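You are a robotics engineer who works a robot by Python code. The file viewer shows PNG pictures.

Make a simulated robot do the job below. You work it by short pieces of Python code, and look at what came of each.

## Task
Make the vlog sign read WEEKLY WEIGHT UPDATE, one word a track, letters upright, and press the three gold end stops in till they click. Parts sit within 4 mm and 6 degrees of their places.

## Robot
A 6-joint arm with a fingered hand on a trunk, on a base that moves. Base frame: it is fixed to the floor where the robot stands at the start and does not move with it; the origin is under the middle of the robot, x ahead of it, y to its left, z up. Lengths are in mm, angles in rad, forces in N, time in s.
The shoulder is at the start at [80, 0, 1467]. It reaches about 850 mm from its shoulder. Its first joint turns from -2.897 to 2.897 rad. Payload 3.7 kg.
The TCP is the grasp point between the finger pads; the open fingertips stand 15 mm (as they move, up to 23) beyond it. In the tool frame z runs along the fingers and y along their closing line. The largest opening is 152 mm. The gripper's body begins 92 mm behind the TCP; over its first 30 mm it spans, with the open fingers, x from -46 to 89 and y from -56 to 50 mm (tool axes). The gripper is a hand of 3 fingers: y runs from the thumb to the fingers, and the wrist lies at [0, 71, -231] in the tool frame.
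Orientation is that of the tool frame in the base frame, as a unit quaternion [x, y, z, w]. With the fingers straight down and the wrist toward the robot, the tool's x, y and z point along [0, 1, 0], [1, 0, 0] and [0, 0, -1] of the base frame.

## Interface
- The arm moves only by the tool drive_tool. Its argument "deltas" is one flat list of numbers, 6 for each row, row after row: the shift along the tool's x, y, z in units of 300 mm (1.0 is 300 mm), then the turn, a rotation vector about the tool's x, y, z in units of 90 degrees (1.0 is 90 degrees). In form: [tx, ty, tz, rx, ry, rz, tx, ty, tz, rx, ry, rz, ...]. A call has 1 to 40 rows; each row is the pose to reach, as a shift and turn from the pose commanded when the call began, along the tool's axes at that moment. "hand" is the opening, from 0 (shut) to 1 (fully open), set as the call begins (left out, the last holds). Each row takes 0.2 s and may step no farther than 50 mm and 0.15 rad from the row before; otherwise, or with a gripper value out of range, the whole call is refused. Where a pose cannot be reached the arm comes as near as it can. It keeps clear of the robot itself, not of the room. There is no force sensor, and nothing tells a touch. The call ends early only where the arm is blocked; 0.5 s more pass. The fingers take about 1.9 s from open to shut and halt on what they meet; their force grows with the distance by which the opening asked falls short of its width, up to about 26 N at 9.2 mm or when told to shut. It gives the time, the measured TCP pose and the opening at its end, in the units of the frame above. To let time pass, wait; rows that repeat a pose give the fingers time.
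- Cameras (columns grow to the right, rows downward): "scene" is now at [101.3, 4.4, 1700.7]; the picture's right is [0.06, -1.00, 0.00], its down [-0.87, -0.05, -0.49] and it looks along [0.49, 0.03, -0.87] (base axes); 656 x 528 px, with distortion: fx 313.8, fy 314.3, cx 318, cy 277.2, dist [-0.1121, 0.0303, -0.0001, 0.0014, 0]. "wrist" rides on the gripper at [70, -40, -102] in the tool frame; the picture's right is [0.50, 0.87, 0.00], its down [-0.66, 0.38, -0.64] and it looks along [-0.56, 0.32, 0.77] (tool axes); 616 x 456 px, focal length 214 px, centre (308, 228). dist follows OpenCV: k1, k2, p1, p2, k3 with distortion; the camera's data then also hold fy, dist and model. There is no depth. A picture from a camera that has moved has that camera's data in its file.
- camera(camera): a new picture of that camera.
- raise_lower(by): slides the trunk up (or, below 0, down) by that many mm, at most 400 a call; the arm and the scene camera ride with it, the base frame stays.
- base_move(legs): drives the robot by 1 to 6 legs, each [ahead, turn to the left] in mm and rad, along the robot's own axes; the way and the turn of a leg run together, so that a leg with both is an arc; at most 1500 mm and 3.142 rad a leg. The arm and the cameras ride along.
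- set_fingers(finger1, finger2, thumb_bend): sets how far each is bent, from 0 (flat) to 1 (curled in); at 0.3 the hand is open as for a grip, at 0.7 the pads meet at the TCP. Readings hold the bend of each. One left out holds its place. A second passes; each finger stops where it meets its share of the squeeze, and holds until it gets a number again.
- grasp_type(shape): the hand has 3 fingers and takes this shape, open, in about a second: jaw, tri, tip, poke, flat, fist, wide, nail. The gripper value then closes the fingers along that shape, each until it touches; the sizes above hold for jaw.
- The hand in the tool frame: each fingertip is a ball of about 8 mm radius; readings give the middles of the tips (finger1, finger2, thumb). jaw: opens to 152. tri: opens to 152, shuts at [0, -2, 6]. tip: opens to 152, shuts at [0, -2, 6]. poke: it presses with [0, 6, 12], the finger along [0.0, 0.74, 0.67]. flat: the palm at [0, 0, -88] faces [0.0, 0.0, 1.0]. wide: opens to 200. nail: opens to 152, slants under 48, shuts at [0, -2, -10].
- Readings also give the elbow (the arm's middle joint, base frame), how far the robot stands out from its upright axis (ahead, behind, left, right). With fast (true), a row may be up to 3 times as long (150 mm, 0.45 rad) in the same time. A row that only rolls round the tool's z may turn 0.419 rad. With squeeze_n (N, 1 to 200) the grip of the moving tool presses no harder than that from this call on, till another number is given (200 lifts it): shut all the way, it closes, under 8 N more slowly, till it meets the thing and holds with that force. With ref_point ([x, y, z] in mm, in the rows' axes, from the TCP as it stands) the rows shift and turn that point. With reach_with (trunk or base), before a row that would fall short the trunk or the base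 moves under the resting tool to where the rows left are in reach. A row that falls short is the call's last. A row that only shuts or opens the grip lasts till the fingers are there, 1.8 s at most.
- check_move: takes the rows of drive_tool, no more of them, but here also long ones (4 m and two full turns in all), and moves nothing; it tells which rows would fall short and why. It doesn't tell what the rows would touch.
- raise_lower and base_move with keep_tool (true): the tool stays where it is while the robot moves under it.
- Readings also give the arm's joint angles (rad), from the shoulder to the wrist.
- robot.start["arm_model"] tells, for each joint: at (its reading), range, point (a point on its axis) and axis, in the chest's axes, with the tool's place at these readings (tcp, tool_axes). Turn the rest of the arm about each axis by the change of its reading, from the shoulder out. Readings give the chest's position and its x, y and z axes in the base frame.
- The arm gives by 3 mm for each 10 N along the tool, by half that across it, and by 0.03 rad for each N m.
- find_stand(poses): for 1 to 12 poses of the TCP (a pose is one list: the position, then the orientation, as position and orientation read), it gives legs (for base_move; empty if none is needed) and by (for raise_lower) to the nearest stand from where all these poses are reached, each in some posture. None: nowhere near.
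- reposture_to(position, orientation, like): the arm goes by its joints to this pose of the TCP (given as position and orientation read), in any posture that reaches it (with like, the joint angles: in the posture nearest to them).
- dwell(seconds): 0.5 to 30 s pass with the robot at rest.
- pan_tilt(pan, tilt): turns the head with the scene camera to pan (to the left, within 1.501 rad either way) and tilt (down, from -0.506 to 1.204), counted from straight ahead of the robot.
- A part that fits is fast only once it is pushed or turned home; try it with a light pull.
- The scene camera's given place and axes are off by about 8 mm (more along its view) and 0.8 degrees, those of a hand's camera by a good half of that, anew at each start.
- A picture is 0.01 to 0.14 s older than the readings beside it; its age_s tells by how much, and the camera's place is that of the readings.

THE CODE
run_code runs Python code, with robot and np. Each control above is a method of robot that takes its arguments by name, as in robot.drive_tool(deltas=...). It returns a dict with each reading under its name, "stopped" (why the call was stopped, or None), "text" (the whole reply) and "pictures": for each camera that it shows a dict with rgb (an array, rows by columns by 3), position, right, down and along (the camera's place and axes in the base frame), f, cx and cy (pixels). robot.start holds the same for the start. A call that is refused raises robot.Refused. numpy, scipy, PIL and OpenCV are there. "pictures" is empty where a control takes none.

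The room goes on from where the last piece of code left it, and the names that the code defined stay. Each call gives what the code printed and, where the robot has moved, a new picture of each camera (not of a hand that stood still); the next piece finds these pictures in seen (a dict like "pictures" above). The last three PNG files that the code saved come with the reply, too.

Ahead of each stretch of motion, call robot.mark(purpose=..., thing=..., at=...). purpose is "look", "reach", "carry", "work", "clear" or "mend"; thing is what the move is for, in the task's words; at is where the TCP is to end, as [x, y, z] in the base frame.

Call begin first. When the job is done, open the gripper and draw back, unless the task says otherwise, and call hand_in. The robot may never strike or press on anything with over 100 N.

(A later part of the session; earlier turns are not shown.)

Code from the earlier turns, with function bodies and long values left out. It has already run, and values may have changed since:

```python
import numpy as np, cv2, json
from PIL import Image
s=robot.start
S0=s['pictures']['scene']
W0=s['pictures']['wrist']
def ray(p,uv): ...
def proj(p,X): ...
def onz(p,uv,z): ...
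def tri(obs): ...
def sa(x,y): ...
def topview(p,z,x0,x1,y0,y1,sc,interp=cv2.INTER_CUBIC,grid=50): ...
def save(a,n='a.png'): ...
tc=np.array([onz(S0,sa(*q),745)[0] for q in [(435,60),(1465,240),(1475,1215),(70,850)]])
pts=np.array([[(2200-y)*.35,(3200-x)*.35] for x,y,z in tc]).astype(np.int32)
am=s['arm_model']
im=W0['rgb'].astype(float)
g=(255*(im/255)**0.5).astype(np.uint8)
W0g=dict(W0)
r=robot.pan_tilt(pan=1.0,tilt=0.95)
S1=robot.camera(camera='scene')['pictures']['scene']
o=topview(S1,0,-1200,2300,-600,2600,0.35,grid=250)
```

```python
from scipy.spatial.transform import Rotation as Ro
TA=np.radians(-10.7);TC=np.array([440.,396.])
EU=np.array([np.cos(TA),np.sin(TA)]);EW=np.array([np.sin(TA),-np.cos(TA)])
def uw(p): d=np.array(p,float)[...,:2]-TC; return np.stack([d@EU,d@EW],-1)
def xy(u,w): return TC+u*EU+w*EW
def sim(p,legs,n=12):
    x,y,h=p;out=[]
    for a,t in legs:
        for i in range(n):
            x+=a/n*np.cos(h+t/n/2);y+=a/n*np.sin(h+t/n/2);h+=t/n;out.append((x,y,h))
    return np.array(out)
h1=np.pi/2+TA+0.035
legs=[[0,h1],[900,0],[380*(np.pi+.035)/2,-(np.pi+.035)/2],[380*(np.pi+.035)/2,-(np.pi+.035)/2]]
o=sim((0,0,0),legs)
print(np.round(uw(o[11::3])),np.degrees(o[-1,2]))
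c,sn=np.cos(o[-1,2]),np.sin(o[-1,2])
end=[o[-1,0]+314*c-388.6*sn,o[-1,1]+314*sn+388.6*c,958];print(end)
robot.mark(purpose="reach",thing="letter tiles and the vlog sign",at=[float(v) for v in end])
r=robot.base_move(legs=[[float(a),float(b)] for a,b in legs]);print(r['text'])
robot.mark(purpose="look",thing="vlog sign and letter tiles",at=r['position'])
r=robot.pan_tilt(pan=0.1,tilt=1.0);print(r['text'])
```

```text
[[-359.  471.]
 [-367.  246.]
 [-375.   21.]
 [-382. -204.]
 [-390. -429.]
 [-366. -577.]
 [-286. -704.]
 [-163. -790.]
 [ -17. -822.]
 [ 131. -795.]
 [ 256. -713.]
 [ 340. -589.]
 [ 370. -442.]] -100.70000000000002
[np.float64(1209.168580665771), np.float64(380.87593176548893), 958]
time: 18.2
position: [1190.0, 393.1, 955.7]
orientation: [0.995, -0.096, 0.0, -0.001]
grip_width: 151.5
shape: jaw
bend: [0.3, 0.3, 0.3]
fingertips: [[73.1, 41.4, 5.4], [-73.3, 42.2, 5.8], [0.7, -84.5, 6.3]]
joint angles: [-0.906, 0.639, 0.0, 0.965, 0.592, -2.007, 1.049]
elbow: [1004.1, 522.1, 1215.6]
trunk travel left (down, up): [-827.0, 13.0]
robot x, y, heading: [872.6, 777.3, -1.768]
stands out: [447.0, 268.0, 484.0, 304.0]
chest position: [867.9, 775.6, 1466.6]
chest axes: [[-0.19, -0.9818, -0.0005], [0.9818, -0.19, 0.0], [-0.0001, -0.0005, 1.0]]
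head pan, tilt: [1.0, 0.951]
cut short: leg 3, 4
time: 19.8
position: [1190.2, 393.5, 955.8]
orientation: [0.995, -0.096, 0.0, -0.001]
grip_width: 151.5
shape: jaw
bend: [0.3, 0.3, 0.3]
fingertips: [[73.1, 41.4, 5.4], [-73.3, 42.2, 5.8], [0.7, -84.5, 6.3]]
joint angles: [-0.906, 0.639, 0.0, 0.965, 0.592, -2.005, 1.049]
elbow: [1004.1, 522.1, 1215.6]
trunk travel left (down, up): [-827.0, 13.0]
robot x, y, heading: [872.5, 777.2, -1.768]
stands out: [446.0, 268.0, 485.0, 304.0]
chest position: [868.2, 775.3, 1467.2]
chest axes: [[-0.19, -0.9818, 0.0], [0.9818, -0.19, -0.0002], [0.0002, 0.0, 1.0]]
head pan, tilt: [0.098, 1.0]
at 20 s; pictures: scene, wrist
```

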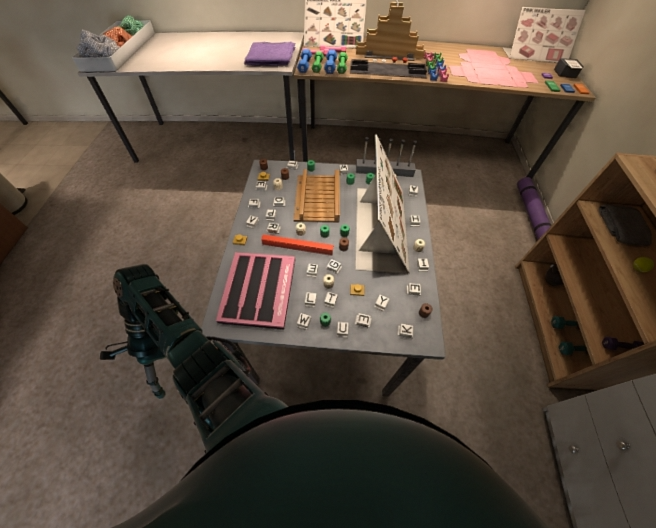

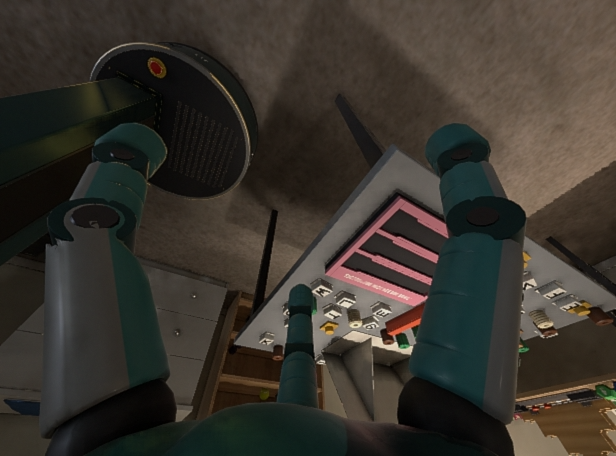

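```python
S2=seen['scene'];W2=seen['wrist']
print({k:v for k,v in S2.items() if k!='rgb'})
save(np.array(Image.fromarray(S2['rgb'][125:405,195:455]).resize((1430,1540),Image.LANCZOS)))
save(np.array(Image.fromarray(W2['rgb'][170:350,290:470]).resize((1440,1440),Image.LANCZOS)),'b.png')
def tview(p,z,u0,u1,w0,w1,sc,interp=cv2.INTER_CUBIC,grid=50,gam=1.0):
    # view from the far side of the table: picture right = -w, picture down = +u
    us=np.arange(u0,u1,1/sc);ws=np.arange(w1,w0,-1/sc)
    Wg,Ug=np.meshgrid(ws,us)
    P=TC+Ug.reshape(-1,1)*EU+Wg.reshape(-1,1)*EW
    P=np.c_[P,np.full(len(P),z)]
    uv=proj(p,P).astype(np.float32).reshape(Ug.shape+(2,))
    uv[((P-p['position'])@p['along']<=1).reshape(Ug.shape)]=-10
    o=cv2.remap(np.ascontiguousarray(p['rgb']),uv[...,0],uv[...,1],interp)
    if gam!=1: o=(255*(o/255.)**gam).astype(np.uint8)
    if grid:
        for u in range(int(np.ceil(u0/grid))*grid,int(u1),grid):
            r=int(round((u-u0)*sc));cv2.putText(o,str(u),(2,r+4),0,.45,(0,255,255),1)
            for w in range(int(np.ceil(w0/grid))*grid,int(w1),grid):
                cv2.circle(o,(int(round((w1-w)*sc)),r),1,(0,255,255),-1)
        for w in range(int(np.ceil(w0/grid))*grid,int(w1),grid):
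            cv2.putText(o,str(w),(int((w1-w)*sc)-12,14),0,.45,(0,255,255),1)
    return o
save(tview(W2,755,480,830,-30,370,3.5,gam=.8),'c.png')
```

```text
{'position': array([ 855.9,  671. , 1704.6]), 'right': array([-9.957e-01,  9.250e-02,  2.000e-04]), 'down': array([ 0.0777,  0.8378, -0.5404]), 'along': array([-0.0501, -0.5381, -0.8414]), 'f': 313.8, 'cx': 318.0, 'cy': 277.2, 'fy': 314.3, 'dist': array([-1.121e-01,  3.030e-02, -1.000e-04,  1.400e-03,  0.000e+00]), 'model': 'radial', 'age_s': 0.019}
at 20 s; pictures: a.png, b.png, c.png
```

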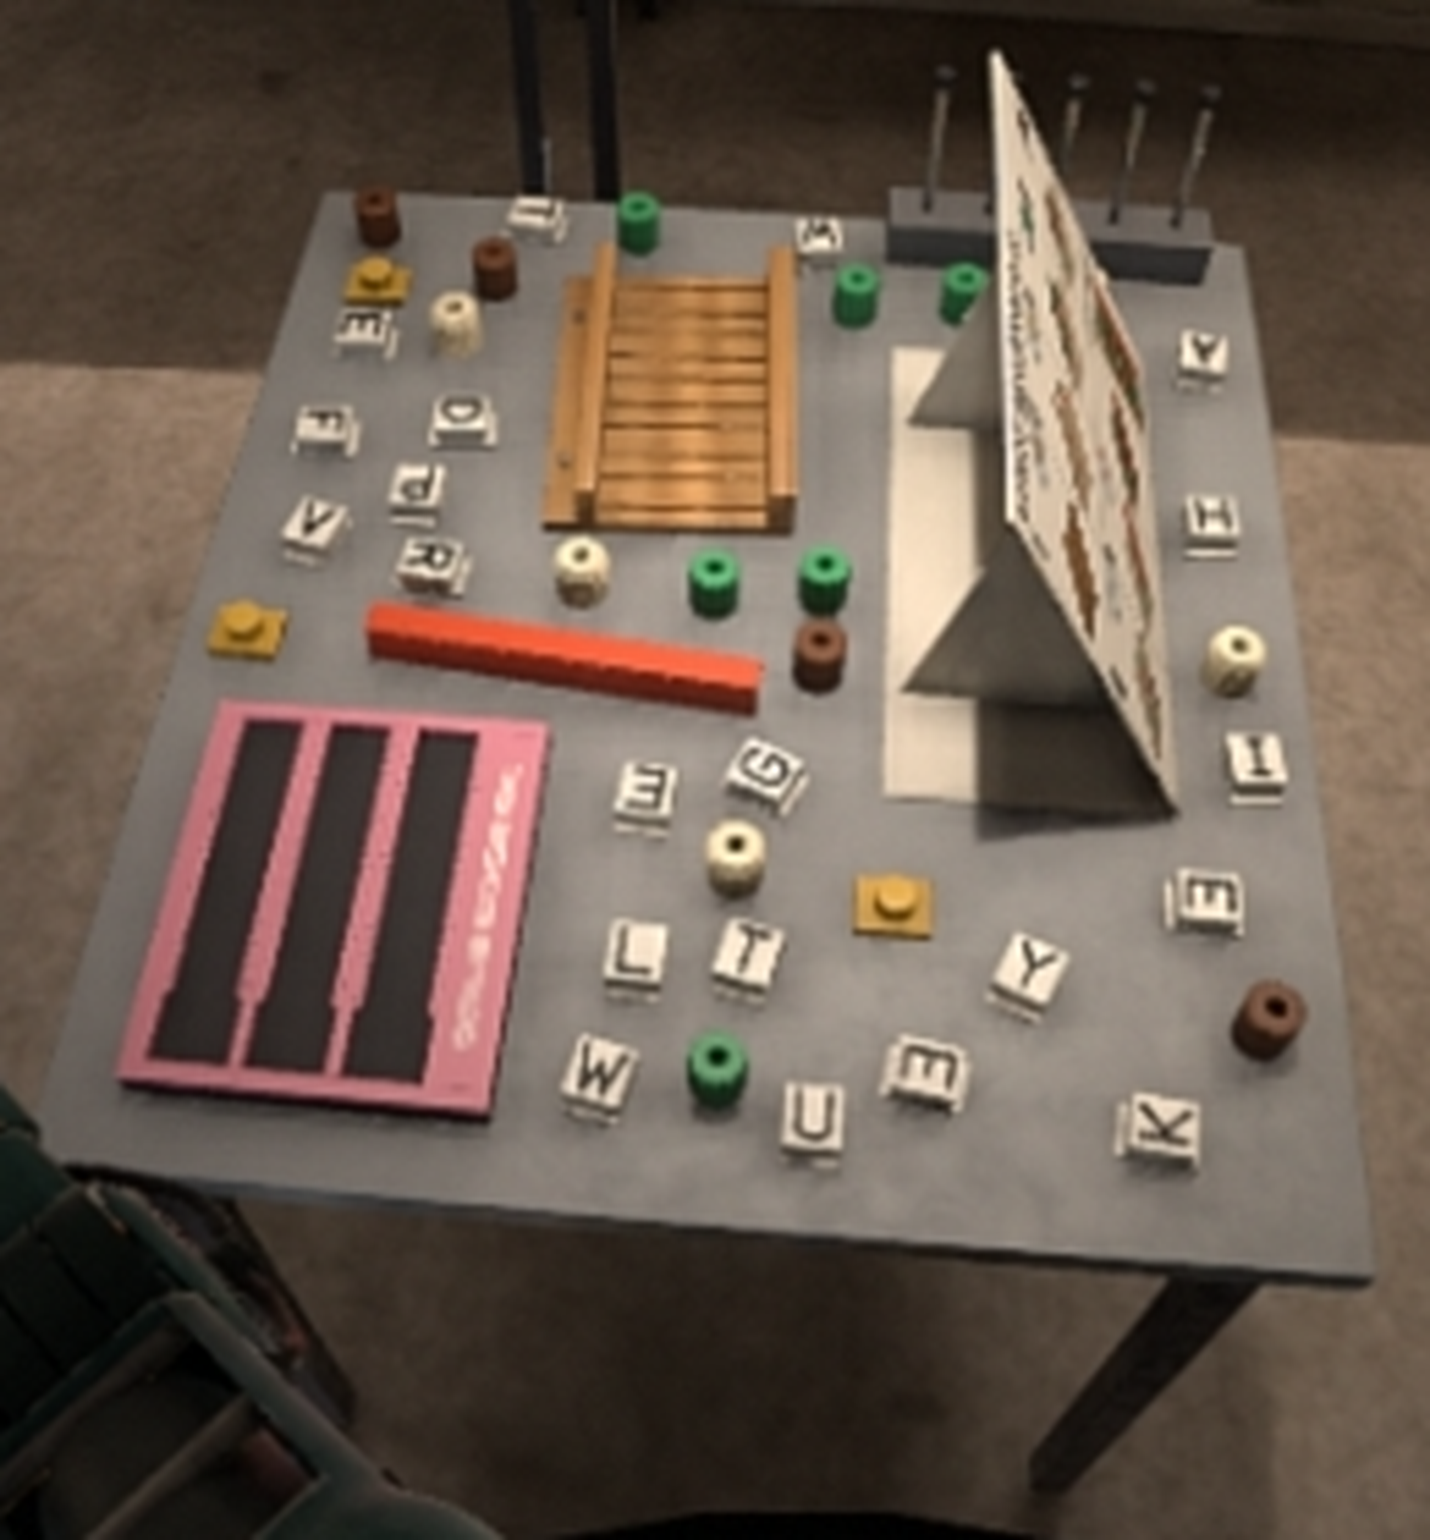

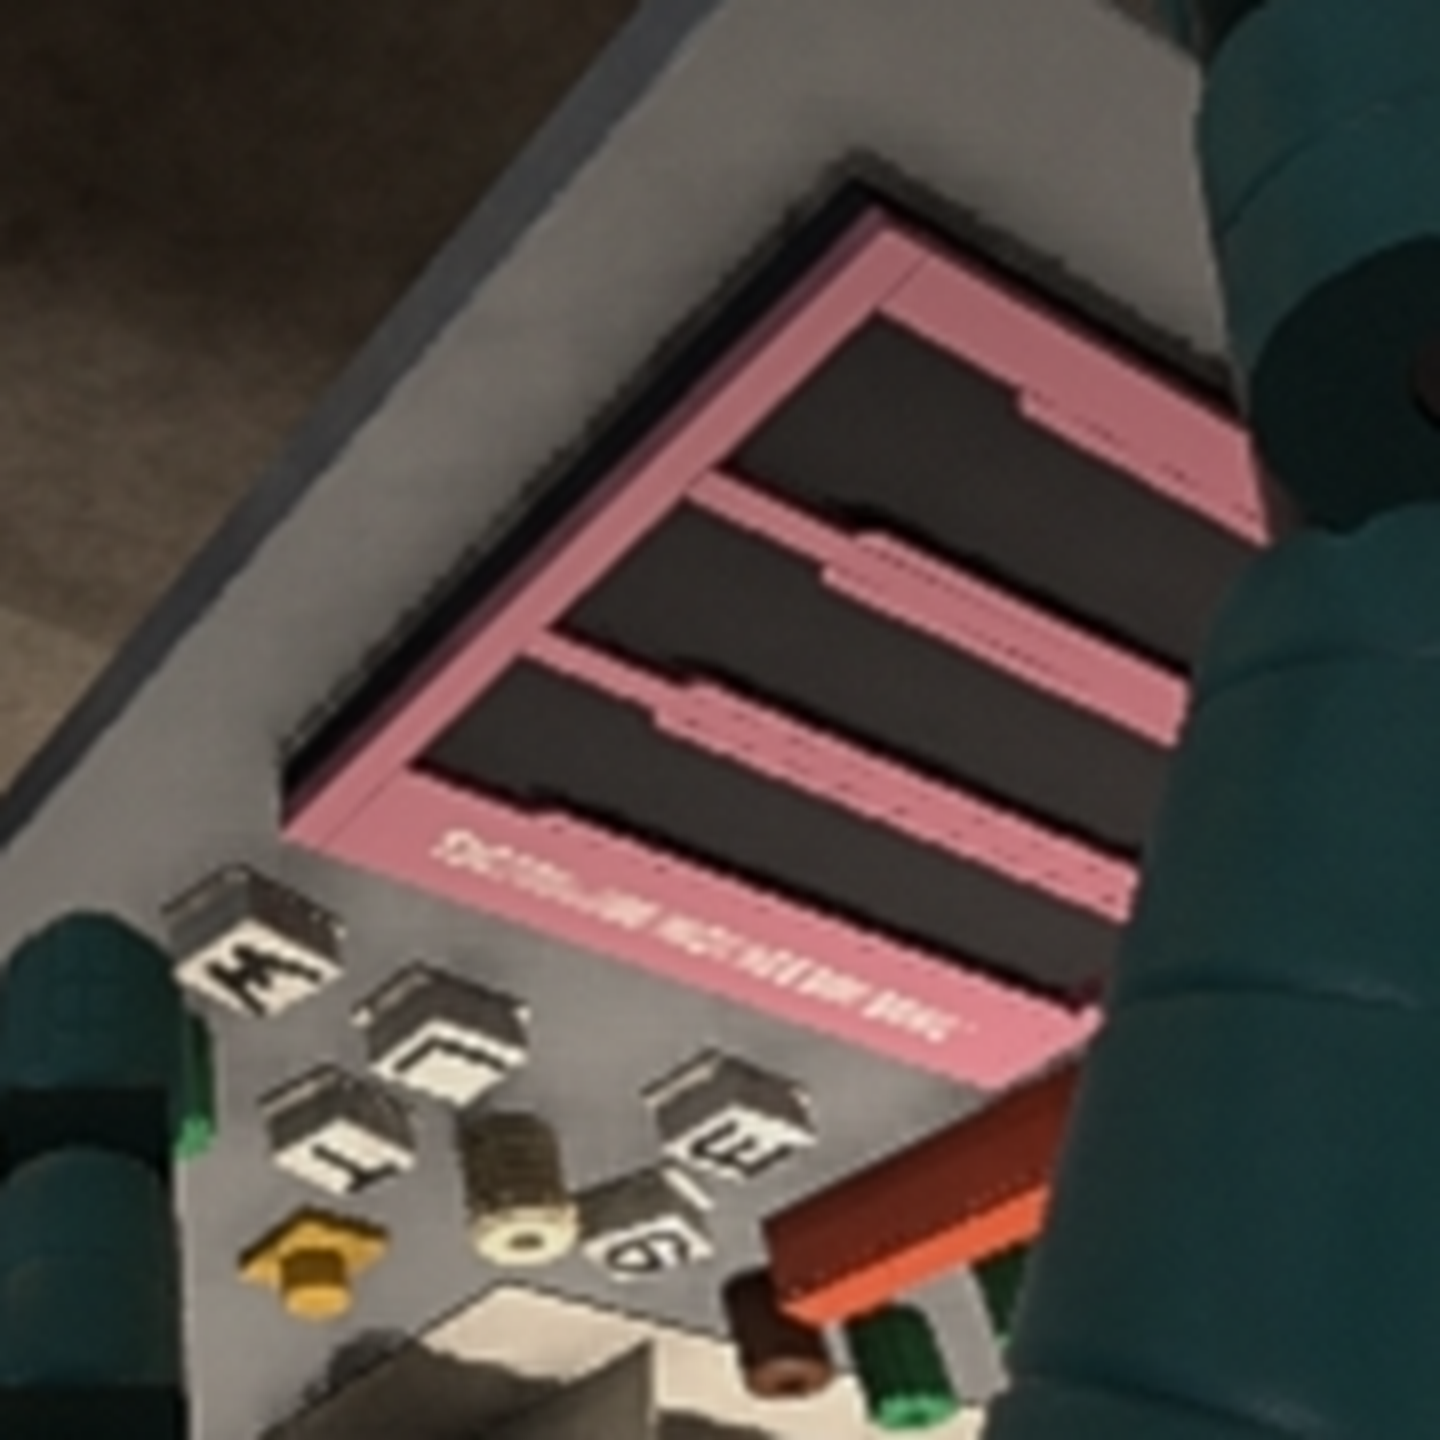

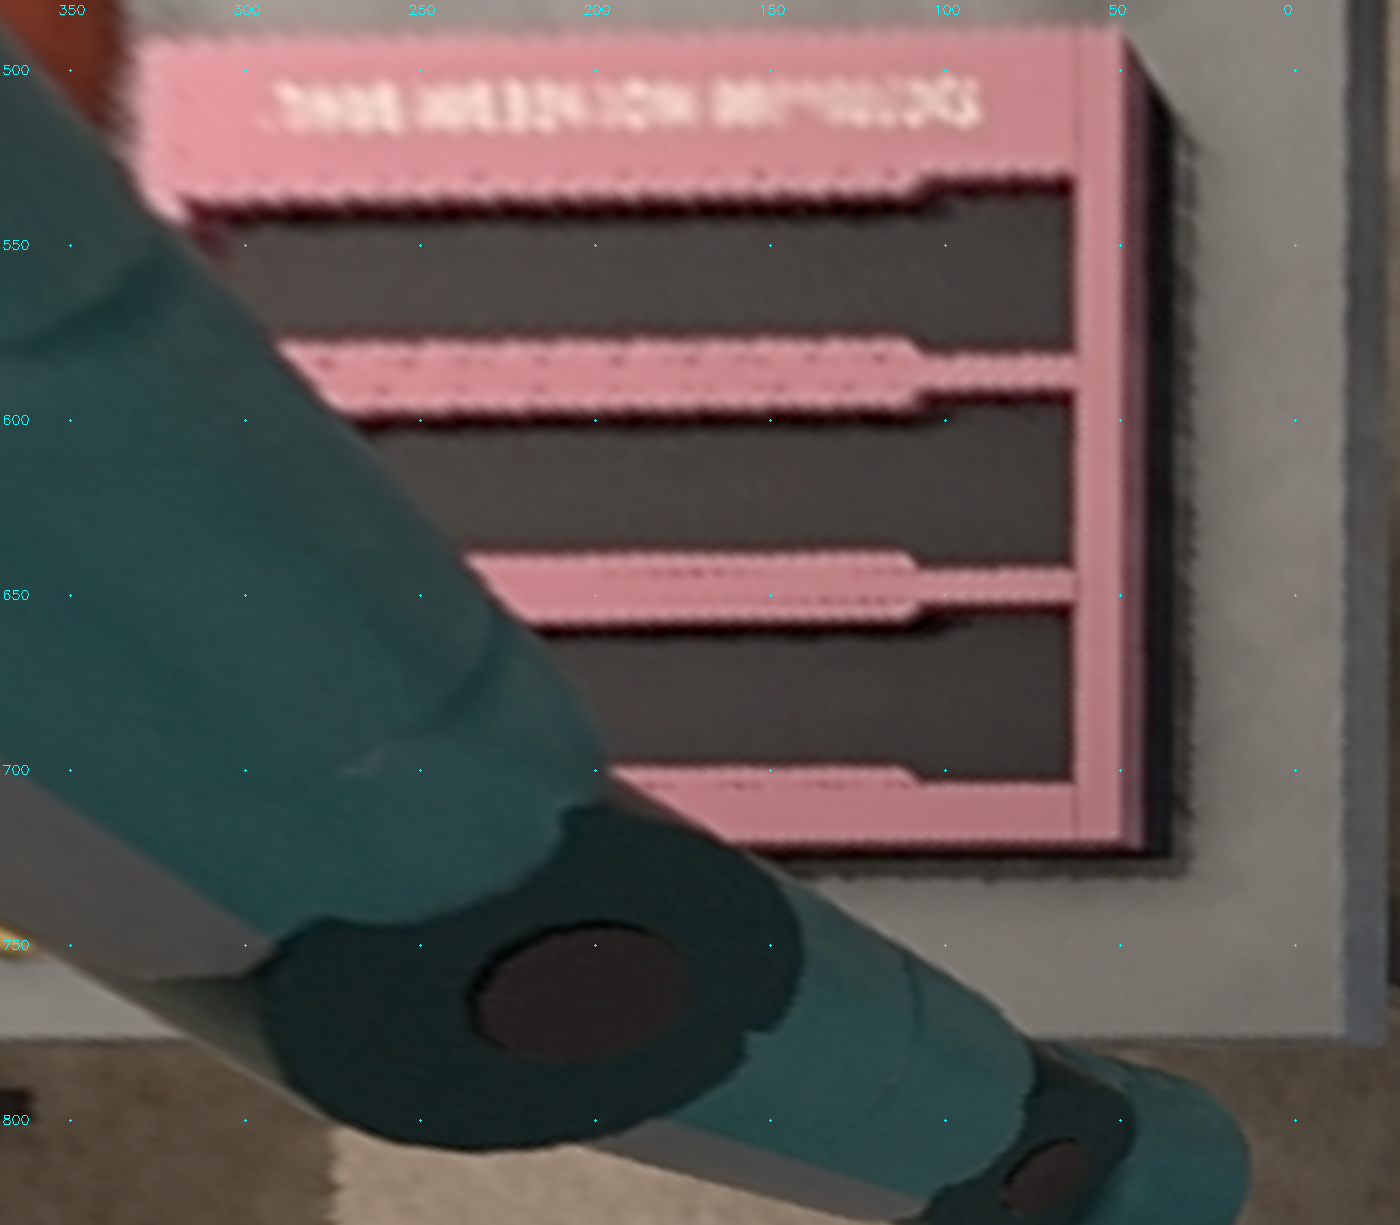

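```python
def s2(x,y): return (195+(x+.5)/5.5-.5,125+(y+.5)/5.5-.5)
def s0(x,y): return (190+(x+.5)/5-.5,150+(y+.5)/5-.5)
def w0(x,y): return (170+(x+.5)/5-.5,150+(y+.5)/5-.5)
def w2(x,y): return (290+(x+.5)/8-.5,170+(y+.5)/8-.5)
P={ 'K':{'S0':s0(227,717),'S2':s2(1168,1123),'W0':w0(1090,447)},
 'E3':{'S0':s0(441,820),'S2':s2(1213,897),'W0':w0(735,608)},
 'Y':{'S0':s0(405,652),'S2':s2(1032,968),'W0':w0(1010,645)},
 'I':{'S0':s0(591,920),'S2':s2(1257,757),'W0':w0(517,686)},
 'H':{'S0':s0(940,980),'S2':s2(1213,513),'W0':w0(317,861)},
 'A':{'S0':s0(1229,1060),'S2':s2(1204,350),'W0':w0(175,958)},
 'E2':{'S0':s0(335,553),'S2':s2(930,1063),'W0':w0(1228,626)},
 'U':{'S0':s0(318,468),'S2':s2(813,1112)},
 'W1':{'S0':s0(394,338),'S2':s2(600,1070),'W2':w2(258,972)},
 'L':{'S0':s0(492,372),'S2':s2(636,948),'W2':w2(445,1060)},
 'T1':{'S0':s0(474,447),'S2':s2(748,948),'W2':w2(343,1160)},
 'E1':{'S2':s2(648,787),'W2':w2(740,1146)},
 'G':{'S2':s2(765,765),'W2':w2(648,1250),'W0':w0(1014,868)},
 'P':{'S0':s0(1020,264),'S2':s2(417,483)},
 'D':{'S0':s0(1114,302),'S2':s2(462,410)},
 'R':{'S0':s0(930,268),'S2':s2(428,556)},
 'V':{'S0':s0(978,194),'S2':s2(315,517)},
 'F':{'S0':s0(1103,204),'S2':s2(323,420)},
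 'E4':{'S0':s0(1236,236),'S2':s2(362,324)},
 'T2':{'S0':s0(1426,385),'S2':s2(535,210)},
 'W2':{'S0':s0(1417,653),'S2':s2(820,232)},
 'st1':{'S0':s0(501,562),'S2':s2(896,892),'W0':w0(1047,753),'W2':w2(320,1298)},
 'st2':{'S0':s0(870,146),'S2':s2(243,614)},
 'st3':{'S0':s0(1319,250),'S2':s2(377,266)},
 'r_brown1':{'S0':s0(293,822),'S2':s2(1276,1005),'W0':w0(836,505)},
 'r_cream1':{'S0':s0(720,926),'S2':s2(1239,646),'W0':w0(436,796)},
 'r_cream2':{'S0':s0(562,433),'S2':s2(736,845),'W0':w0(1146,858),'W2':w2(526,1240)},
 'r_green1':{'S0':s0(371,396),'S2':s2(717,1056)},
 'r_cream3':{'S0':s0(903,360),'S2':s2(581,555)},
 'r_cream4':{'S0':s0(1248,293),'S2':s2(455,306)},
 'r_brown2':{'S0':s0(1334,329),'S2':s2(494,250)},
 'r_brown3':{'S0':s0(1409,243),'S2':s2(376,200)},
 'r_green2':{'S0':s0(1423,464),'S2':s2(638,206)},
 'cardL':{'S0':s0(606,402),'S2':s2(1010,518)},
 'cardR':{'S0':s0(1403,560),'S2':s2(994,50)},
 'cNL':{'S2':s2(1372,1275),'W0':w0(1032,75)},
 'cNR':{'S0':s0(1475,1208),'S2':s2(1243,247),'W0':w0(22,977)},
 'cFR':{'S0':s0(1465,240),'S2':s2(325,192)},
 'cFL':{'S0':s0(435,60),'W2':(394,148)},
 'sg1':{'S0':s0(385,272),'S2':s2(490,1108),'W2':w2(283,835)},
 'sg2':{'S0':s0(467,80),'S2':s2(120,1076),'W2':w2(885,225)},
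 'sg3':{'S0':s0(786,130),'S2':s2(222,701)},
 'sg4':{'S0':s0(730,337),'S2':s2(549,722),'W2':w2(990,1088)},
 'legNL':{'S2':s2(1043,1487),'W0':(1155/3.5,357/3.5),'W2':(274,211)},
 'legFL':{'W0':(1452/3.5,677/3.5),'W2':(338,96)},
}
from scipy.optimize import least_squares
def adj(p,d):
    Rm=np.stack([p['right'],p['down'],p['along']],1)
    U_,_,Vt=np.linalg.svd(Rm);Rm=U_@Vt
    q=dict(p);q['position']=p['position']+Rm@d[:3]
    R2=Rm@Ro.from_rotvec(d[3:6]).as_matrix()
    q['right'],q['down'],q['along']=R2.T
    return q
cams={'S0':S0,'S2':S2,'W0':W0,'W2':W2}
names=list(P)
X0=np.array([tri([(cams[c],uv) for c,uv in P[n].items()])[0] for n in names])
def res(x):
    cs={c:adj(cams[c],x[:6] if c[0]=='S' else x[6:12]) for c in cams}
    X=x[12:].reshape(-1,3);r=[]
    for n,Xi in zip(names,X):
        for c,uv in P[n].items(): r+=list((proj(cs[c],Xi)[0]-uv)/(0.4 if n[0] not in 'cl' else 1.2))
    r+=list(x[:3]/6)+list(x[3:6]/.01)+list(x[6:9]/3)+list(x[9:12]/.006)
    r+=list((X[:21,2]-X[:21,2].mean())/1.)
    r+=list(X[-2:,2]/5)
    return np.array(r)
sol=least_squares(res,np.r_[np.zeros(12),X0.ravel()],loss='soft_l1',x_scale=np.r_[[5]*3,[.01]*3,[5]*3,[.01]*3,np.ones(X0.size)*3])
print(np.round(sol.x[:12],4),np.sqrt(np.mean(sol.fun**2)))
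dS=sol.x[:6].copy();dW=sol.x[6:12].copy()
M={n:X for n,X in zip(names,sol.x[12:].reshape(-1,3))}
for n in names: print(n,np.round(M[n],1),np.round(uw(M[n])))
print(uw(r['chest position']),uw(r['robot x, y, heading']))
```

```text
[ 7.10600e-01 -4.89850e+00  2.38679e+01 -1.13000e-02 -2.80000e-03
  0.00000e+00  2.58430e+00  1.49540e+00 -6.53400e-01 -1.03000e-02
  1.42000e-02  1.00000e-03] 0.5344789897905564
K [543.5 300.8 775.7] [119.  74.]
E3 [480.4 154.9 775.1] [ 84. 229.]
Y [600.4 192.8 774.7] [195. 170.]
I [423.7  56.3 774.8] [ 47. 337.]
H [ 397.2 -153.8  775. ] [ 60. 548.]
A [ 357.9 -323.3  774.9] [ 53. 722.]
E2 [673.1 250.7 775.4] [256. 100.]
U [743.9 274.2 775. ] [321.  63.]
W1 [863.8 236.1 774.7] [446.  78.]
L [836.2 160.2 774.5] [433. 158.]
T1 [768.7 165.6 774.6] [366. 165.]
E1 [819.9  43.5 774.8] [439. 276.]
G [743.5  33.6 775.1] [366. 300.]
P [ 964.8 -234.5  775.2] [633. 522.]
D [ 931.  -304.7  775.4] [613. 597.]
R [ 956.9 -164.4  774.9] [612. 455.]
V [1037.6 -206.8  775.3] [699. 481.]
F [1034.5 -306.   775.1] [714. 579.]
E4 [1007.5 -409.3  775.3] [707. 686.]
T2 [ 867.6 -535.   775.3] [593. 835.]
W2 [ 637.4 -484.5  775.3] [357. 828.]
st1 [674.1 135.3 776.4] [278. 213.]
st2 [1083.8 -120.9  777.8] [729. 388.]
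st3 [ 995.2 -472.7  779.4] [707. 750.]
r_brown1 [468.1 242.2 792.7] [ 56. 146.]
r_cream1 [418.6 -21.5 792.5] [ 56. 414.]
r_cream2 [770.1 101.6 792.5] [379. 228.]
r_green1 [796.1 241.7 791.5] [379.  86.]
r_cream3 [ 850.2 -138.7  792.4] [502. 449.]
r_cream4 [ 932.5 -402.   793.2] [632. 693.]
r_brown2 [ 900.4 -462.2  795.4] [612. 758.]
r_brown3 [ 995.2 -539.4  793.1] [719. 816.]
r_green2 [ 782.7 -508.6  792.8] [505. 825.]
cardL [ 626.7   55.7 1017.7] [247. 300.]
cardR [ 552.7 -356.2 1019.2] [250. 718.]
cNL [439.5 393.5 750.5] [-0.  3.]
cNR [ 279.7 -469.7  752.6] [  3. 880.]
cFR [1046.8 -615.8  748.5] [784. 882.]
cFL [1201.8  255.1  745.2] [775.  -3.]
sg1 [927.6 253.9 775. ] [505.  49.]
sg2 [1144.3  215.6  774.4] [726.  46.]
sg3 [1096.1  -51.1  776.5] [728. 317.]
sg4 [878.8 -12.8 774.9] [507. 320.]
legNL [471.1 349.4  -2.4] [39. 40.]
legFL [ 1.1551e+03  2.2230e+02 -1.1000e+00] [735.  38.]
[ 350.33145226 -452.20747844] [ 354.20392072 -454.8728092 ]
at 20 s; pictures: none, as the robot has not moved
```

```python
import os
print([os.path.join(d,f) for d,_,fs in os.walk('/usr/share/fonts') for f in fs][:20])
try:
    import matplotlib;print(matplotlib.get_data_path())
except Exception as e: print(e)
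def patch(p,X,half=35,sc=4,ang=0.,interp=cv2.INTER_CUBIC):
    # top view round X; picture right = direction ang (base frame), picture up = ang+90deg
    t=(np.arange(int(2*half*sc))+.5)/sc-half
    A,B=np.meshgrid(t,-t)
    Pp=np.stack([X[0]+A*np.cos(ang)-B*np.sin(ang),X[1]+A*np.sin(ang)+B*np.cos(ang),np.full(A.shape,X[2])],-1)
    uv=proj(p,Pp.reshape(-1,3)).astype(np.float32).reshape(A.shape+(2,))
    return cv2.remap(np.ascontiguousarray(p['rgb']),uv[...,0],uv[...,1],interp)
S0c,S2c,S1c=adj(S0,dS),adj(S2,dS),adj(S1,dS)
rows=[]
tl=names[:24]
for i in range(0,24,6):
    for c in (S0c,S2c):
        rr=[]
        for n in tl[i:i+6]:
            a=patch(c,M[n],35,3).copy();cv2.putText(a,n,(2,14),0,.5,(255,0,0),1);rr.append(a)
        rows.append(np.hstack(rr))
save(np.vstack(rows))
```

```text
[]
No module named 'matplotlib'
at 20 s; pictures: a.png
```

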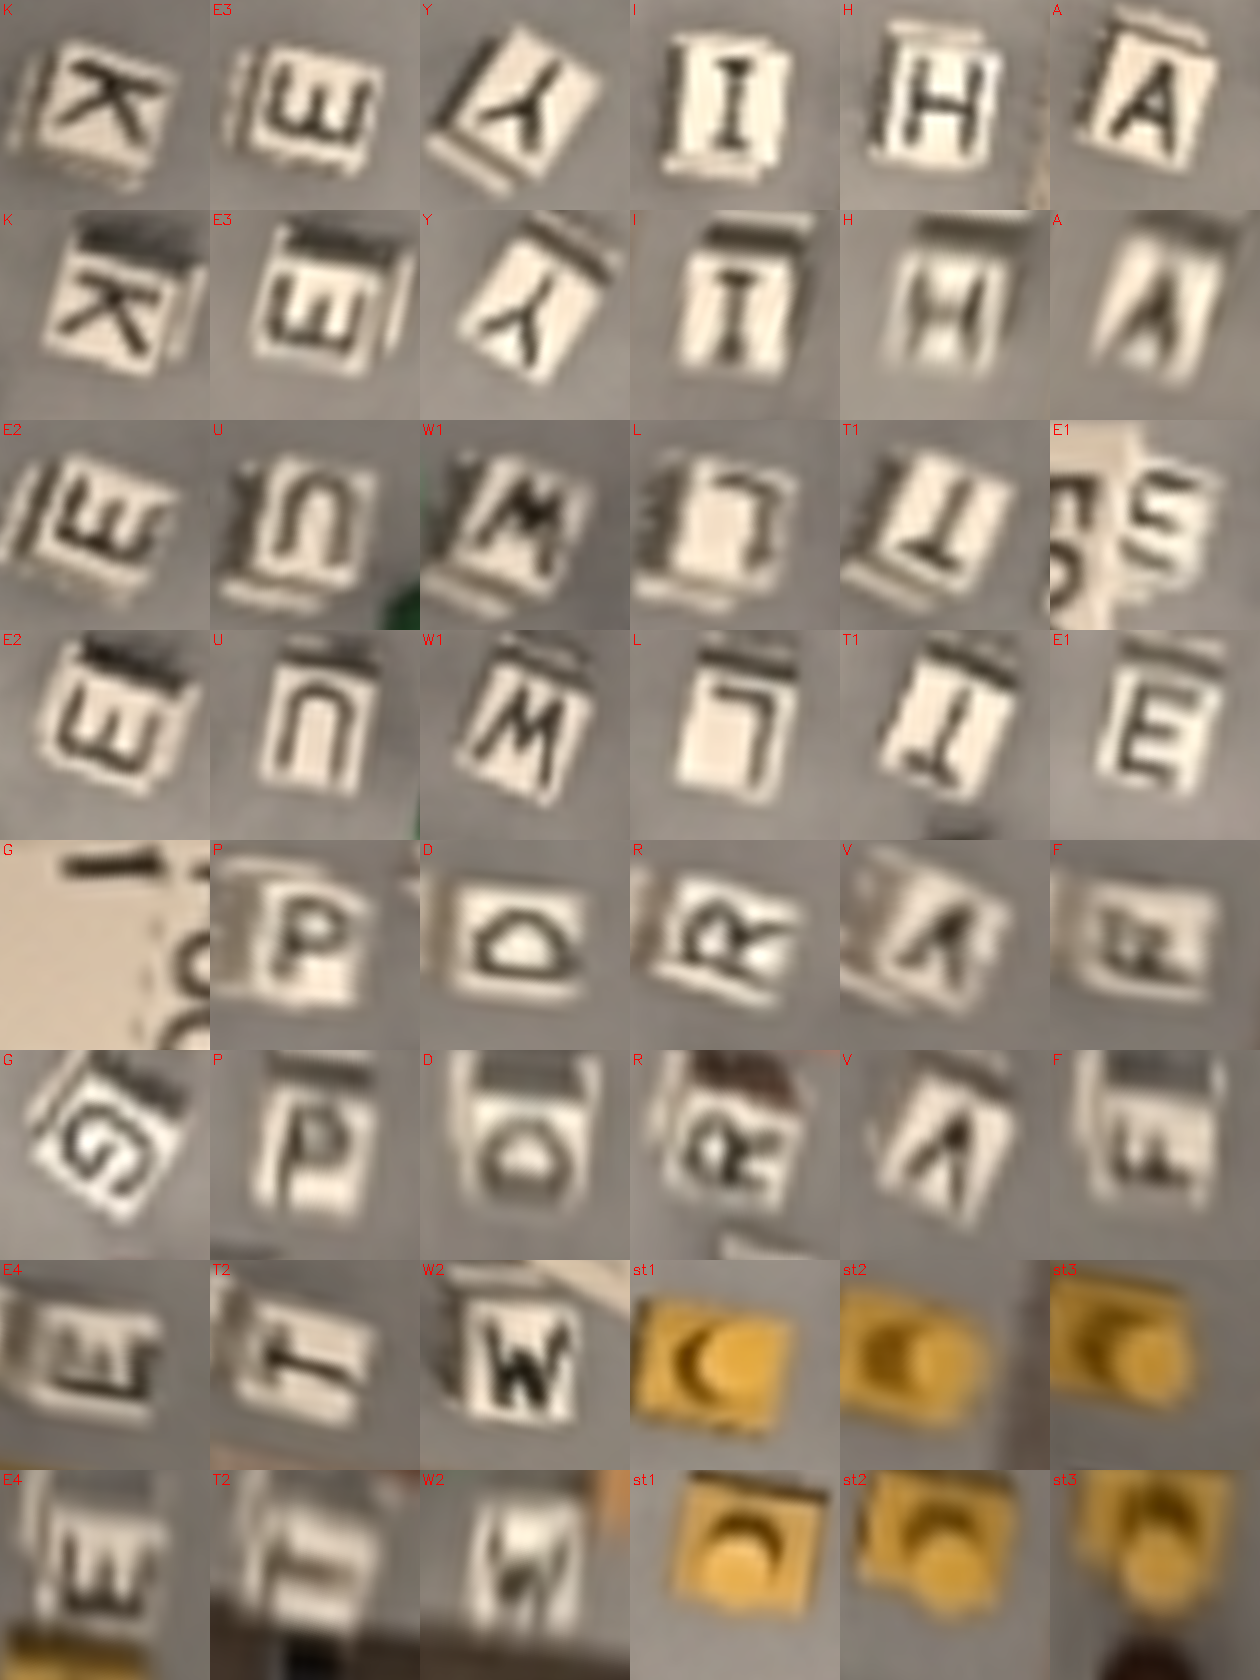

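```python
PHI=dict(K=-107,E3=79,Y=145,I=-4,H=-6,A=-16,E2=68,U=173,W1=157,L=171,T1=157,E1=-12,G=55,P=-8,D=87,E4=83,T2=76,W2=-3,st1=81,st2=79,st3=83)
JI=[0,1,3,4,5,6]
AX=np.array(am['axis'])[JI];AX/=np.linalg.norm(AX,axis=1,keepdims=True)
PT=np.array(am['point'])[JI];Q0=np.array(am['at'])[JI];RG=np.array(am['range'])[JI]
TCP0=np.array(am['tcp']);RT0=np.array(am['tool_axes']).T
def rot(a,t):
    K=np.array([[0,-a[2],a[1]],[a[2],0,-a[0]],[-a[1],a[0],0]]);return np.eye(3)+np.sin(t)*K+(1-np.cos(t))*K@K
def fk(q):
    R=np.eye(3);t=np.zeros(3);pts=[];axs=[]
    for i in range(6):
        pts.append(R@PT[i]+t);axs.append(R@AX[i])
        Ri=rot(AX[i],q[i]-Q0[i]);t=R@(PT[i]-Ri@PT[i])+t;R=R@Ri
    return R@TCP0+t,R@RT0,np.array(pts),np.array(axs)
def ik(p,R,q,it=60):
    q=np.array(q,float)
    for _ in range(it):
        pp,RR,pts,axs=fk(q)
        e=np.r_[p-pp,200*Ro.from_matrix(R@RR.T).as_rotvec()]
        if np.linalg.norm(e)<.05: break
        J=np.vstack([np.cross(axs,pp-pts).T,200*axs.T])
        dq=J.T@np.linalg.solve(J@J.T+25*np.eye(6),e)
        q=q+dq*min(1,.3/np.abs(dq).max())
    return q,np.linalg.norm(e)
def Rdown(psi):
    y=-np.array([np.cos(psi),np.sin(psi),0]);z=np.array([0,0,-1.]);return np.stack([np.cross(y,z),y,z],1)
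def Rz(a): return rot(np.array([0,0,1.]),a)
def wrap(a): return (a+np.pi)%(2*np.pi)-np.pi
WR=RT0.T@(PT[4]-TCP0)
L1=np.linalg.norm(PT[2]-PT[1]);L2=np.linalg.norm(PT[4]-PT[2]);print(L1,L2,WR)
# card as points
cf0,cf1=np.r_[xy(92,300),750],np.r_[xy(95,720),750]
CARD=np.array([ (1-b)*((1-a)*cf0+a*cf1)+b*((1-a)*M['cardL']+a*M['cardR']) for a in np.linspace(0,1,22) for b in np.linspace(0,1,12)])
def segd(Pp,a,b):
    t=np.clip((Pp-a)@(b-a)/((b-a)@(b-a)),0,1);return np.linalg.norm(Pp-a-t[:,None]*(b-a),axis=1).min()
COL=np.array([[-94,y,z] for y in np.linspace(-105,105,8) for z in np.arange(-800,-60,25)])
def clear(q,st):
    p,R,pts,_=fk(q);Rb=Rz(st[2]);o=np.array([st[0],st[1],st[3]])
    caps=[(pts[1],pts[2],58),(pts[2],pts[4],55),(pts[4],p+R@[0,0,-130],55),(p+R@[0,0,-110],p+R@[75,-43,-105],25),(p+R@[0,0,-110],p+R@[0,0,-45],62)]
    C=(CARD-o)@Rb
    return min(segd(C,a,b)-r_ for a,b,r_ in caps),min(segd(COL,a,b)-r_ for a,b,r_ in caps[1:]),pts[2][2]+st[3]
def seedq(pl,Rl):
    w=pl+Rl@WR-PT[1];az=np.arctan2(w[1],w[0]);return np.array([-az,.6,1.,0,-.5,0])
def solve(p,R,st,q=None):
    Rb=Rz(st[2]);pl=Rb.T@(np.array(p,float)-[st[0],st[1],st[3]]);Rl=Rb.T@R
    if q is None:
        q=seedq(pl,Rl);best=None
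        for q4 in (0,1.2,-1.2):
          for q6 in (0,1.5,-1.5):
            q[3]=q4;q[5]=q6;qq,e=ik(pl,Rl,q);qq=wrap(qq)
            m=min((qq-RG[:,0]).min(),(RG[:,1]-qq).min())
            if e<.5 and qq[4]<0 and m>0: return qq,e
            if best is None or (e<.5,m)>best[0]: best=((e<.5,m),qq,e)
        return best[1],best[2]
    return ik(pl,Rl,q)
def marg(q): return min((q-RG[:,0]).min(),(RG[:,1]-q).min())
HL=TA-np.pi/2
WIN={1:xy(567,80),2:xy(625,80),3:xy(683,80)}
def report(st,items):
    for n,row in items:
        for k in (0,120,-120):
            out=f'{n:3s} k={k:4d} '
            for p,psi in ((np.r_[M[n][:2],783],PHI[n]+k),(np.r_[WIN[row],800],79.3+k)):
                q,e=solve(p,Rdown(np.radians(psi)),st)
                out+=(f'| {np.round(q,1)} m={marg(q):.2f} {np.round(clear(q,st))}' if e<.5 else '| unreachable ')
            print(out)
np.set_printoptions(suppress=True,linewidth=200)
st=[*xy(380,-230),HL,1400]
report(st,[('U',3),('W1',2),('E2',2),('E3',2),('E1',2),('I',2),('G',2)])
```

```text
343.13510458709993 264.0776211646871 [ 2.306e-02  7.070e+01 -2.306e+02]
U   k=   0 | [-0.1 -0.3  1.8 -0.7 -1.5 -1.5] m=0.48 [ 207.   69. 1061.]| [-0.8  0.4  1.   0.5 -1.9  0.8] m=0.10 [ 364.  242. 1104.]
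U   k= 120 | [ 0.6 -0.3  1.8  0.7 -1.3  1.9] m=0.73 [ 161.   55. 1066.]| [-1.1  0.4  1.1 -0.6 -1.8 -1.1] m=0.18 [ 412.  195. 1095.]
U   k=-120 | [ 0.3 -0.   1.5  0.1 -2.2  0.2] m=-0.22 [ 123.  148. 1058.]| [-0.9  0.   1.6  0.1 -0.9  2.9] m=0.06 [ 380.  150. 1060.]
W1  k=   0 | [-0.5 -0.   1.6 -0.6 -2.  -1. ] m=0.03 [ 261.  135. 1057.]| [-0.7  0.3  1.2  0.5 -2.   0.8] m=-0.03 [ 334.  219. 1082.]
W1  k= 120 | [-0.3 -0.4  1.9  0.  -0.8  3.1] m=-0.09 [ 220.   32. 1069.]| [-1.   0.2  1.3 -0.6 -1.9 -1.2] m=0.16 [ 389.  174. 1073.]
W1  k=-120 | [-0.1 -0.   1.6  0.5 -2.   0.9] m=0.00 [ 172.  141. 1058.]| [-0.8 -0.1  1.7  0.2 -0.9  2.8] m=0.22 [ 351.  123. 1057.]
E2  k=   0 | [ 0.4  0.2  1.3 -0.2 -2.2 -0.3] m=-0.17 [  76.  201. 1069.]| [-0.7  0.3  1.2  0.5 -2.   0.8] m=-0.03 [ 334.  219. 1082.]
E2  k= 120 | [ 0.2 -0.2  1.7 -0.6 -1.2 -2. ] m=0.82 [ 151.   94. 1058.]| [-1.   0.2  1.3 -0.6 -1.9 -1.2] m=0.16 [ 389.  174. 1073.]
E2  k=-120 | [ 0.7 -0.1  1.6  0.7 -1.5  1.6] m=0.46 [ 104.  126. 1057.]| [-0.8 -0.1  1.7  0.2 -0.9  2.8] m=0.22 [ 351.  123. 1057.]
E3  k=   0 | unreachable | [-0.7  0.3  1.2  0.5 -2.   0.8] m=-0.03 [ 334.  219. 1082.]
E3  k= 120 | [ 0.6  0.4  1.  -0.4 -0.8 -2.5] m=0.53 [  22.  257. 1100.]| [-1.   0.2  1.3 -0.6 -1.9 -1.2] m=0.16 [ 389.  174. 1073.]
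E3  k=-120 | unreachable | [-0.8 -0.1  1.7  0.2 -0.9  2.8] m=0.22 [ 351.  123. 1057.]
E1  k=   0 | [ 0.   0.4  0.9  0.7 -1.4  1.4] m=0.61 [  69.  296. 1106.]| [-0.7  0.3  1.2  0.5 -2.   0.8] m=-0.03 [ 334.  219. 1082.]
E1  k= 120 | unreachable | [-1.   0.2  1.3 -0.6 -1.9 -1.2] m=0.16 [ 389.  174. 1073.]
E1  k=-120 | [-0.3  0.3  1.2 -0.6 -1.  -2.1] m=0.87 [ 134.  237. 1079.]| [-0.8 -0.1  1.7  0.2 -0.9  2.8] m=0.22 [ 351.  123. 1057.]
I   k=   0 | unreachable | [-0.7  0.3  1.2  0.5 -2.   0.8] m=-0.03 [ 334.  219. 1082.]
I   k= 120 | unreachable | [-1.   0.2  1.3 -0.6 -1.9 -1.2] m=0.16 [ 389.  174. 1073.]
I   k=-120 | unreachable | [-0.8 -0.1  1.7  0.2 -0.9  2.8] m=0.22 [ 351.  123. 1057.]
G   k=   0 | unreachable | [-0.7  0.3  1.2  0.5 -2.   0.8] m=-0.03 [ 334.  219. 1082.]
G   k= 120 | [-0.1  0.5  0.7 -0.7 -1.4 -1.3] m=0.66 [ 100.  325. 1127.]| [-1.   0.2  1.3 -0.6 -1.9 -1.2] m=0.16 [ 389.  174. 1073.]
G   k=-120 | [ 0.1  0.3  1.1  0.6 -1.   2.2] m=0.85 [  42.  261. 1088.]| [-0.8 -0.1  1.7  0.2 -0.9  2.8] m=0.22 [ 351.  123. 1057.]
at 20 s; pictures: none, as the robot has not moved
```

```python
last=r
def upd(r):
    global last
    last=r;return r
def pose(r=None):
    r=r or last;return np.array(r['position'],float),Ro.from_quat(r['orientation']).as_matrix()
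def stand(r=None):
    r=r or last;c=r['chest position'];a=r['chest axes'][0];return [c[0],c[1],np.arctan2(a[1],a[0]),c[2]]
def qnow(r=None): return np.array((r or last)['joint angles'])[JI]
def psi_of(R): return np.arctan2(-R[1,1],-R[0,1])
def smooth_path(W,rad=25,vmax=46,wmax=0.36,acc=22,vend=None):
    # W: rows of x,y,z,psi (unwrapped); corners rounded; returns rows for 0.2 s steps
    W=np.array(W,float);k=np.array([1,1,1,vmax/wmax]);V=W*k;pts=[V[0]]
    for i in range(1,len(V)-1):
        a,b=V[i-1]-V[i],V[i+1]-V[i];la,lb=np.linalg.norm(a),np.linalg.norm(b)
        rr=rad[i-1] if hasattr(rad,'__len__') else rad
        A=V[i]+a/la*min(rr,la/2 if i>1 else la*.8);B=V[i]+b/lb*min(rr,lb/2 if i<len(V)-2 else lb*.8)
        for t in np.linspace(0,1,12): pts.append((1-t)**2*A+2*t*(1-t)*V[i]+t*t*B)
    pts.append(V[-1]);pts=np.array(pts);d=np.diff(pts,axis=0)
    ds=np.maximum(np.linalg.norm(d[:,:3],axis=1),np.abs(d[:,3])*(0.36/0.14 if wmax>0.145 else 1))+1e-9
    S=np.r_[0,np.cumsum(ds)];Lt=S[-1];ve=vend or acc*.6
    for n in range(1,200):
        v=np.minimum(vmax,np.minimum(acc*(np.arange(n)+.7),ve+acc*(np.arange(n)[::-1])))
        if v.sum()>=Lt: break
    ss=np.cumsum(v)*Lt/v.sum()
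    return np.stack([np.interp(ss,S,pts[:,j]) for j in range(4)],1)/k
def check(rows,st=None,q=None,verbose=True):
    st=st or stand();q=qnow() if q is None else q
    mm=9;cc=[999,999,9999];emax=0;dq=0
    for x in rows:
        q2,e=solve(x[:3],Rdown(x[3]),st,q);dq=max(dq,np.abs(q2-q).max());q=q2
        emax=max(emax,e);mm=min(mm,marg(q));cc=np.minimum(cc,clear(q,st))
    if verbose: print(f'rows {len(rows)} err {emax:.1f} margin {mm:.2f} dq {dq:.2f} card/col/elbowz {np.round(cc)} q {np.round(q,2)}')
    return dict(q=q,e=emax,m=mm,c=cc,dq=dq,n=len(rows))
def near(psi,ref): return ref+wrap(psi-ref)
def transfer(p0,psi0,p1,psi1,zt=850):
    return smooth_path([[*p0,psi0],[*p0[:2],max(zt,p0[2]+1),psi0+.05*(psi1-psi0)],[*p1[:2],max(zt,p1[2]+1),psi1],[*p1,psi1]],rad=40)
st=[*xy(371,-200),HL+.15,1410]
psiw=np.radians(79.3)
def plan_seq(st,q,p,psi,items):
    for n,row in items:
        best=None
        for k in (0,120,-120):
          for a in (0,1):
            ps=near(np.radians(PHI[n]+k),psi)
            if a: ps-=2*np.pi*np.sign(ps-psi)
            c1=check(transfer(p,psi,np.r_[M[n][:2],783],ps),st,q,False)
            if c1['e']>1 or c1['m']<-.3: continue
            for b in (0,1):
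                pw=near(psiw+np.radians(k),ps)
                if b: pw-=2*np.pi*np.sign(pw-ps)
                c2=check(transfer(np.r_[M[n][:2],783],ps,np.r_[WIN[row],798],pw),st,c1['q'],False)
                if c2['e']>1 or c2['m']<-.3: continue
                m=min(c1['m'],c2['m']);c=np.minimum(c1['c'],c2['c'])
                print(n,k,'turns',np.round(np.degrees([ps-psi,pw-ps])),'m %.2f %.2f'%(c1['m'],c2['m']),np.round(c),'rows',c1['n'],c2['n'],'dq %.2f'%max(c1['dq'],c2['dq']))
                sc=c1['n']+c2['n']+300*max(0,.08-m)+max(0,40-c[0])+max(0,30-c[1])
                if best is None or sc<best[0]: best=(sc,c2['q'],pw,k)
        if best is None: print(n,'NONE');continue
        print('  ->',n,best[3]);q=best[1];psi=best[2];p=np.r_[WIN[row]+40*EW,798]
    return q,p,psi
p0=np.r_[np.array(st[:2])+(Rz(st[2])@[314,388.5,0])[:2],900];print(uw(p0))
out=plan_seq(st,qnow(),p0,st[2]+np.pi+2*np.pi*0,[('U',3),('W1',2),('E2',2)])
```

```text
[802.06113737  52.41740401]
U NONE
W1 -120 turns [-51. -78.] m -0.16 -0.09 [ 172.   81. 1067.] rows 12 13 dq 0.23
  -> W1 -120
E2 -120 turns [-11.  11.] m 0.25 0.13 [  97.   27. 1067.] rows 12 12 dq 0.26
  -> E2 -120
at 20 s; pictures: none, as the robot has not moved
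```

```python
def Rpose(psi,lam=0.): return Rdown(psi)@rot(np.array([1.,0,0]),-lam)
print((Rpose(0,.2)@RT0.T@AX[5]),(Rpose(0,0)@RT0.T@AX[5]))
def lean_rows(rows,st,q,lam0=0.,lim=-1.93,end_lean=False):
    lam=[]
    for x in rows:
        l=0.;q2,e=solve(x[:3],Rpose(x[3]),st,q)
        while q2[4]<lim and l<.8 and e<1:
            l+=max(.015,(lim-q2[4])*.6);q2,e=solve(x[:3],Rpose(x[3],l),st,q2)
        lam.append(l);q=q2
    lam=np.array(lam);n=len(lam);ii=np.arange(n)
    lam=np.array([max(0,(lam-.06*np.abs(ii-i)).max(),lam0-.06*(i+1)) for i in ii])
    lam=np.minimum(lam,lam0+.07*(ii+1))
    if not end_lean: lam=np.minimum(lam,.07*np.maximum(0,n-2-ii))
    return np.c_[rows[:,:4],lam]
def check(rows,st=None,q=None,verbose=True):
    st=st or stand();q=qnow() if q is None else q
    mm=9;cc=[999,999,9999];emax=0;dq=0
    for x in rows:
        q2,e=solve(x[:3],Rpose(*x[3:]),st,q);dq=max(dq,np.abs(q2-q).max());q=q2
        emax=max(emax,e);mm=min(mm,marg(q));cc=np.minimum(cc,clear(q,st))
        if e>5: break
    lm=rows[:,4].max() if rows.shape[1]>4 else 0
    if verbose: print(f'rows {len(rows)} err {emax:.1f} margin {mm:.2f} dq {dq:.2f} lean {lm:.2f} card/col/elbowz {np.round(cc)} q {np.round(q,2)}')
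    return dict(q=q,e=emax,m=mm,c=cc,dq=dq,n=len(rows),lean=lm)
def smooth_path(W,rad=25,vmax=46,wmax=0.125,acc=22,vend=None):
    W=np.array(W,float);k=np.array([1,1,1,vmax/wmax]);V=W*k;pts=[V[0]]
    for i in range(1,len(V)-1):
        a,b=V[i-1]-V[i],V[i+1]-V[i];la,lb=np.linalg.norm(a),np.linalg.norm(b)
        rr=rad[i-1] if hasattr(rad,'__len__') else rad
        A=V[i]+a/la*min(rr,la/2 if i>1 else la*.8);B=V[i]+b/lb*min(rr,lb/2 if i<len(V)-2 else lb*.8)
        for t in np.linspace(0,1,12): pts.append((1-t)**2*A+2*t*(1-t)*V[i]+t*t*B)
    pts.append(V[-1]);pts=np.array(pts);d=np.diff(pts,axis=0)
    ds=np.maximum(np.linalg.norm(d[:,:3],axis=1),np.abs(d[:,3]))+1e-9
    S=np.r_[0,np.cumsum(ds)];Lt=S[-1];ve=vend or acc*.6
    for n in range(1,200):
        v=np.minimum(vmax,np.minimum(acc*(np.arange(n)+.7),ve+acc*(np.arange(n)[::-1])))
        if v.sum()>=Lt: break
    ss=np.cumsum(v)*Lt/v.sum()
    return np.stack([np.interp(ss,S,pts[:,j]) for j in range(4)],1)/k
def transfer(p0,psi0,p1,psi1,zt=850):
    return smooth_path([[*p0,psi0],[*p0[:2],max(zt,p0[2]+1),psi0],[*p1[:2],max(zt,p1[2]+1),psi1],[*p1,psi1]],rad=40)
def chk(p0,a0,p1,a1,st,q):
    rows=transfer(p0,a0,p1,a1);c=check(rows,st,q,False)
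    if c['e']>1 and c['dq']<1 and solve(p1,Rdown(a1),st,c['q'])[1]>1: return c
    if c['m']<.07: c=check(lean_rows(rows,st,q),st,q,False)
    return c
def plan_seq(st,q,p,psi,items,show=True):
    for n,row in items:
        best=None
        for k in (0,120,-120):
          for a in (0,1):
            ps=near(np.radians(PHI[n]+k),psi)
            if a: ps-=2*np.pi*np.sign(ps-psi)
            if abs(ps-psi)>4.5: continue
            c1=chk(p,psi,np.r_[M[n][:2],783],ps,st,q)
            if c1['e']>1 or c1['m']<-.1: continue
            for b in (0,1):
                pw=near(psiw+np.radians(k),ps)
                if b: pw-=2*np.pi*np.sign(pw-ps)
                if abs(pw-ps)>4.5: continue
                c2=chk(np.r_[M[n][:2],783],ps,np.r_[WIN[row],798],pw,st,c1['q'])
                if c2['e']>1 or c2['m']<-.1: continue
                m=min(c1['m'],c2['m']);c=np.minimum(c1['c'],c2['c'])
                if show: print(n,k,'turns',np.round(np.degrees([ps-psi,pw-ps])),'m %.2f %.2f'%(c1['m'],c2['m']),np.round(c),'rows',c1['n'],c2['n'],'dq %.2f'%max(c1['dq'],c2['dq']),'lean %.2f %.2f'%(c1['lean'],c2['lean']))
                sc=c1['n']+c2['n']+300*max(0,.06-m)+max(0,40-c[0])+max(0,30-c[1])
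                if best is None or sc<best[0]: best=(sc,c2['q'],pw,k)
        if best is None: print(n,'NONE');continue
        print('  ->',n,best[3],round(best[0]));q=best[1];psi=best[2];p=np.r_[WIN[row]+40*EW,798]
    return q,p,psi
for w_,z_ in ((-200,1410),(-150,1455)):
    st=[*xy(374,w_),HL+.15,z_]
    p0=np.r_[np.array(st[:2])+(Rz(st[2])@[314,388.5,0])[:2],z_-511];print(uw(p0))
    out=plan_seq(st,qnow(),p0,st[2]+np.pi,[('U',3),('W1',2),('E2',2)])
```

```text
[ 0.47776208 -0.00002339 -0.87848927] [ 0.64276752 -0.00002339 -0.7660613 ]
[805.06113737  52.41740401]
U NONE
W1 -120 turns [-51. -78.] m -0.07 -0.02 [ 172.   78. 1067.] rows 11 15 dq 0.24 lean 0.35 0.21
  -> W1 -120 66
E2 120 turns [229.  11.] m 0.08 0.03 [ 143.   36. 1067.] rows 36 12 dq 0.23 lean 0.51 0.14
E2 -120 turns [-11.  11.] m 0.27 0.14 [  97.   27. 1067.] rows 12 12 dq 0.26 lean 0.00 0.00
  -> E2 -120 27
[805.06113737 102.41740401]
U NONE
W1 -120 turns [-51. -78.] m -0.01 -0.06 [ 172.   42. 1112.] rows 12 15 dq 0.26 lean 0.28 0.05
  -> W1 -120 63
E2 120 turns [229.  11.] m 0.08 0.08 [ 143.    3. 1112.] rows 36 12 dq 0.31 lean 0.35 0.07
E2 -120 turns [-11.  11.] m 0.14 -0.06 [  97.  -12. 1112.] rows 12 12 dq 0.36 lean 0.00 0.00
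  -> E2 120 75
at 20 s; pictures: none, as the robot has not moved
```

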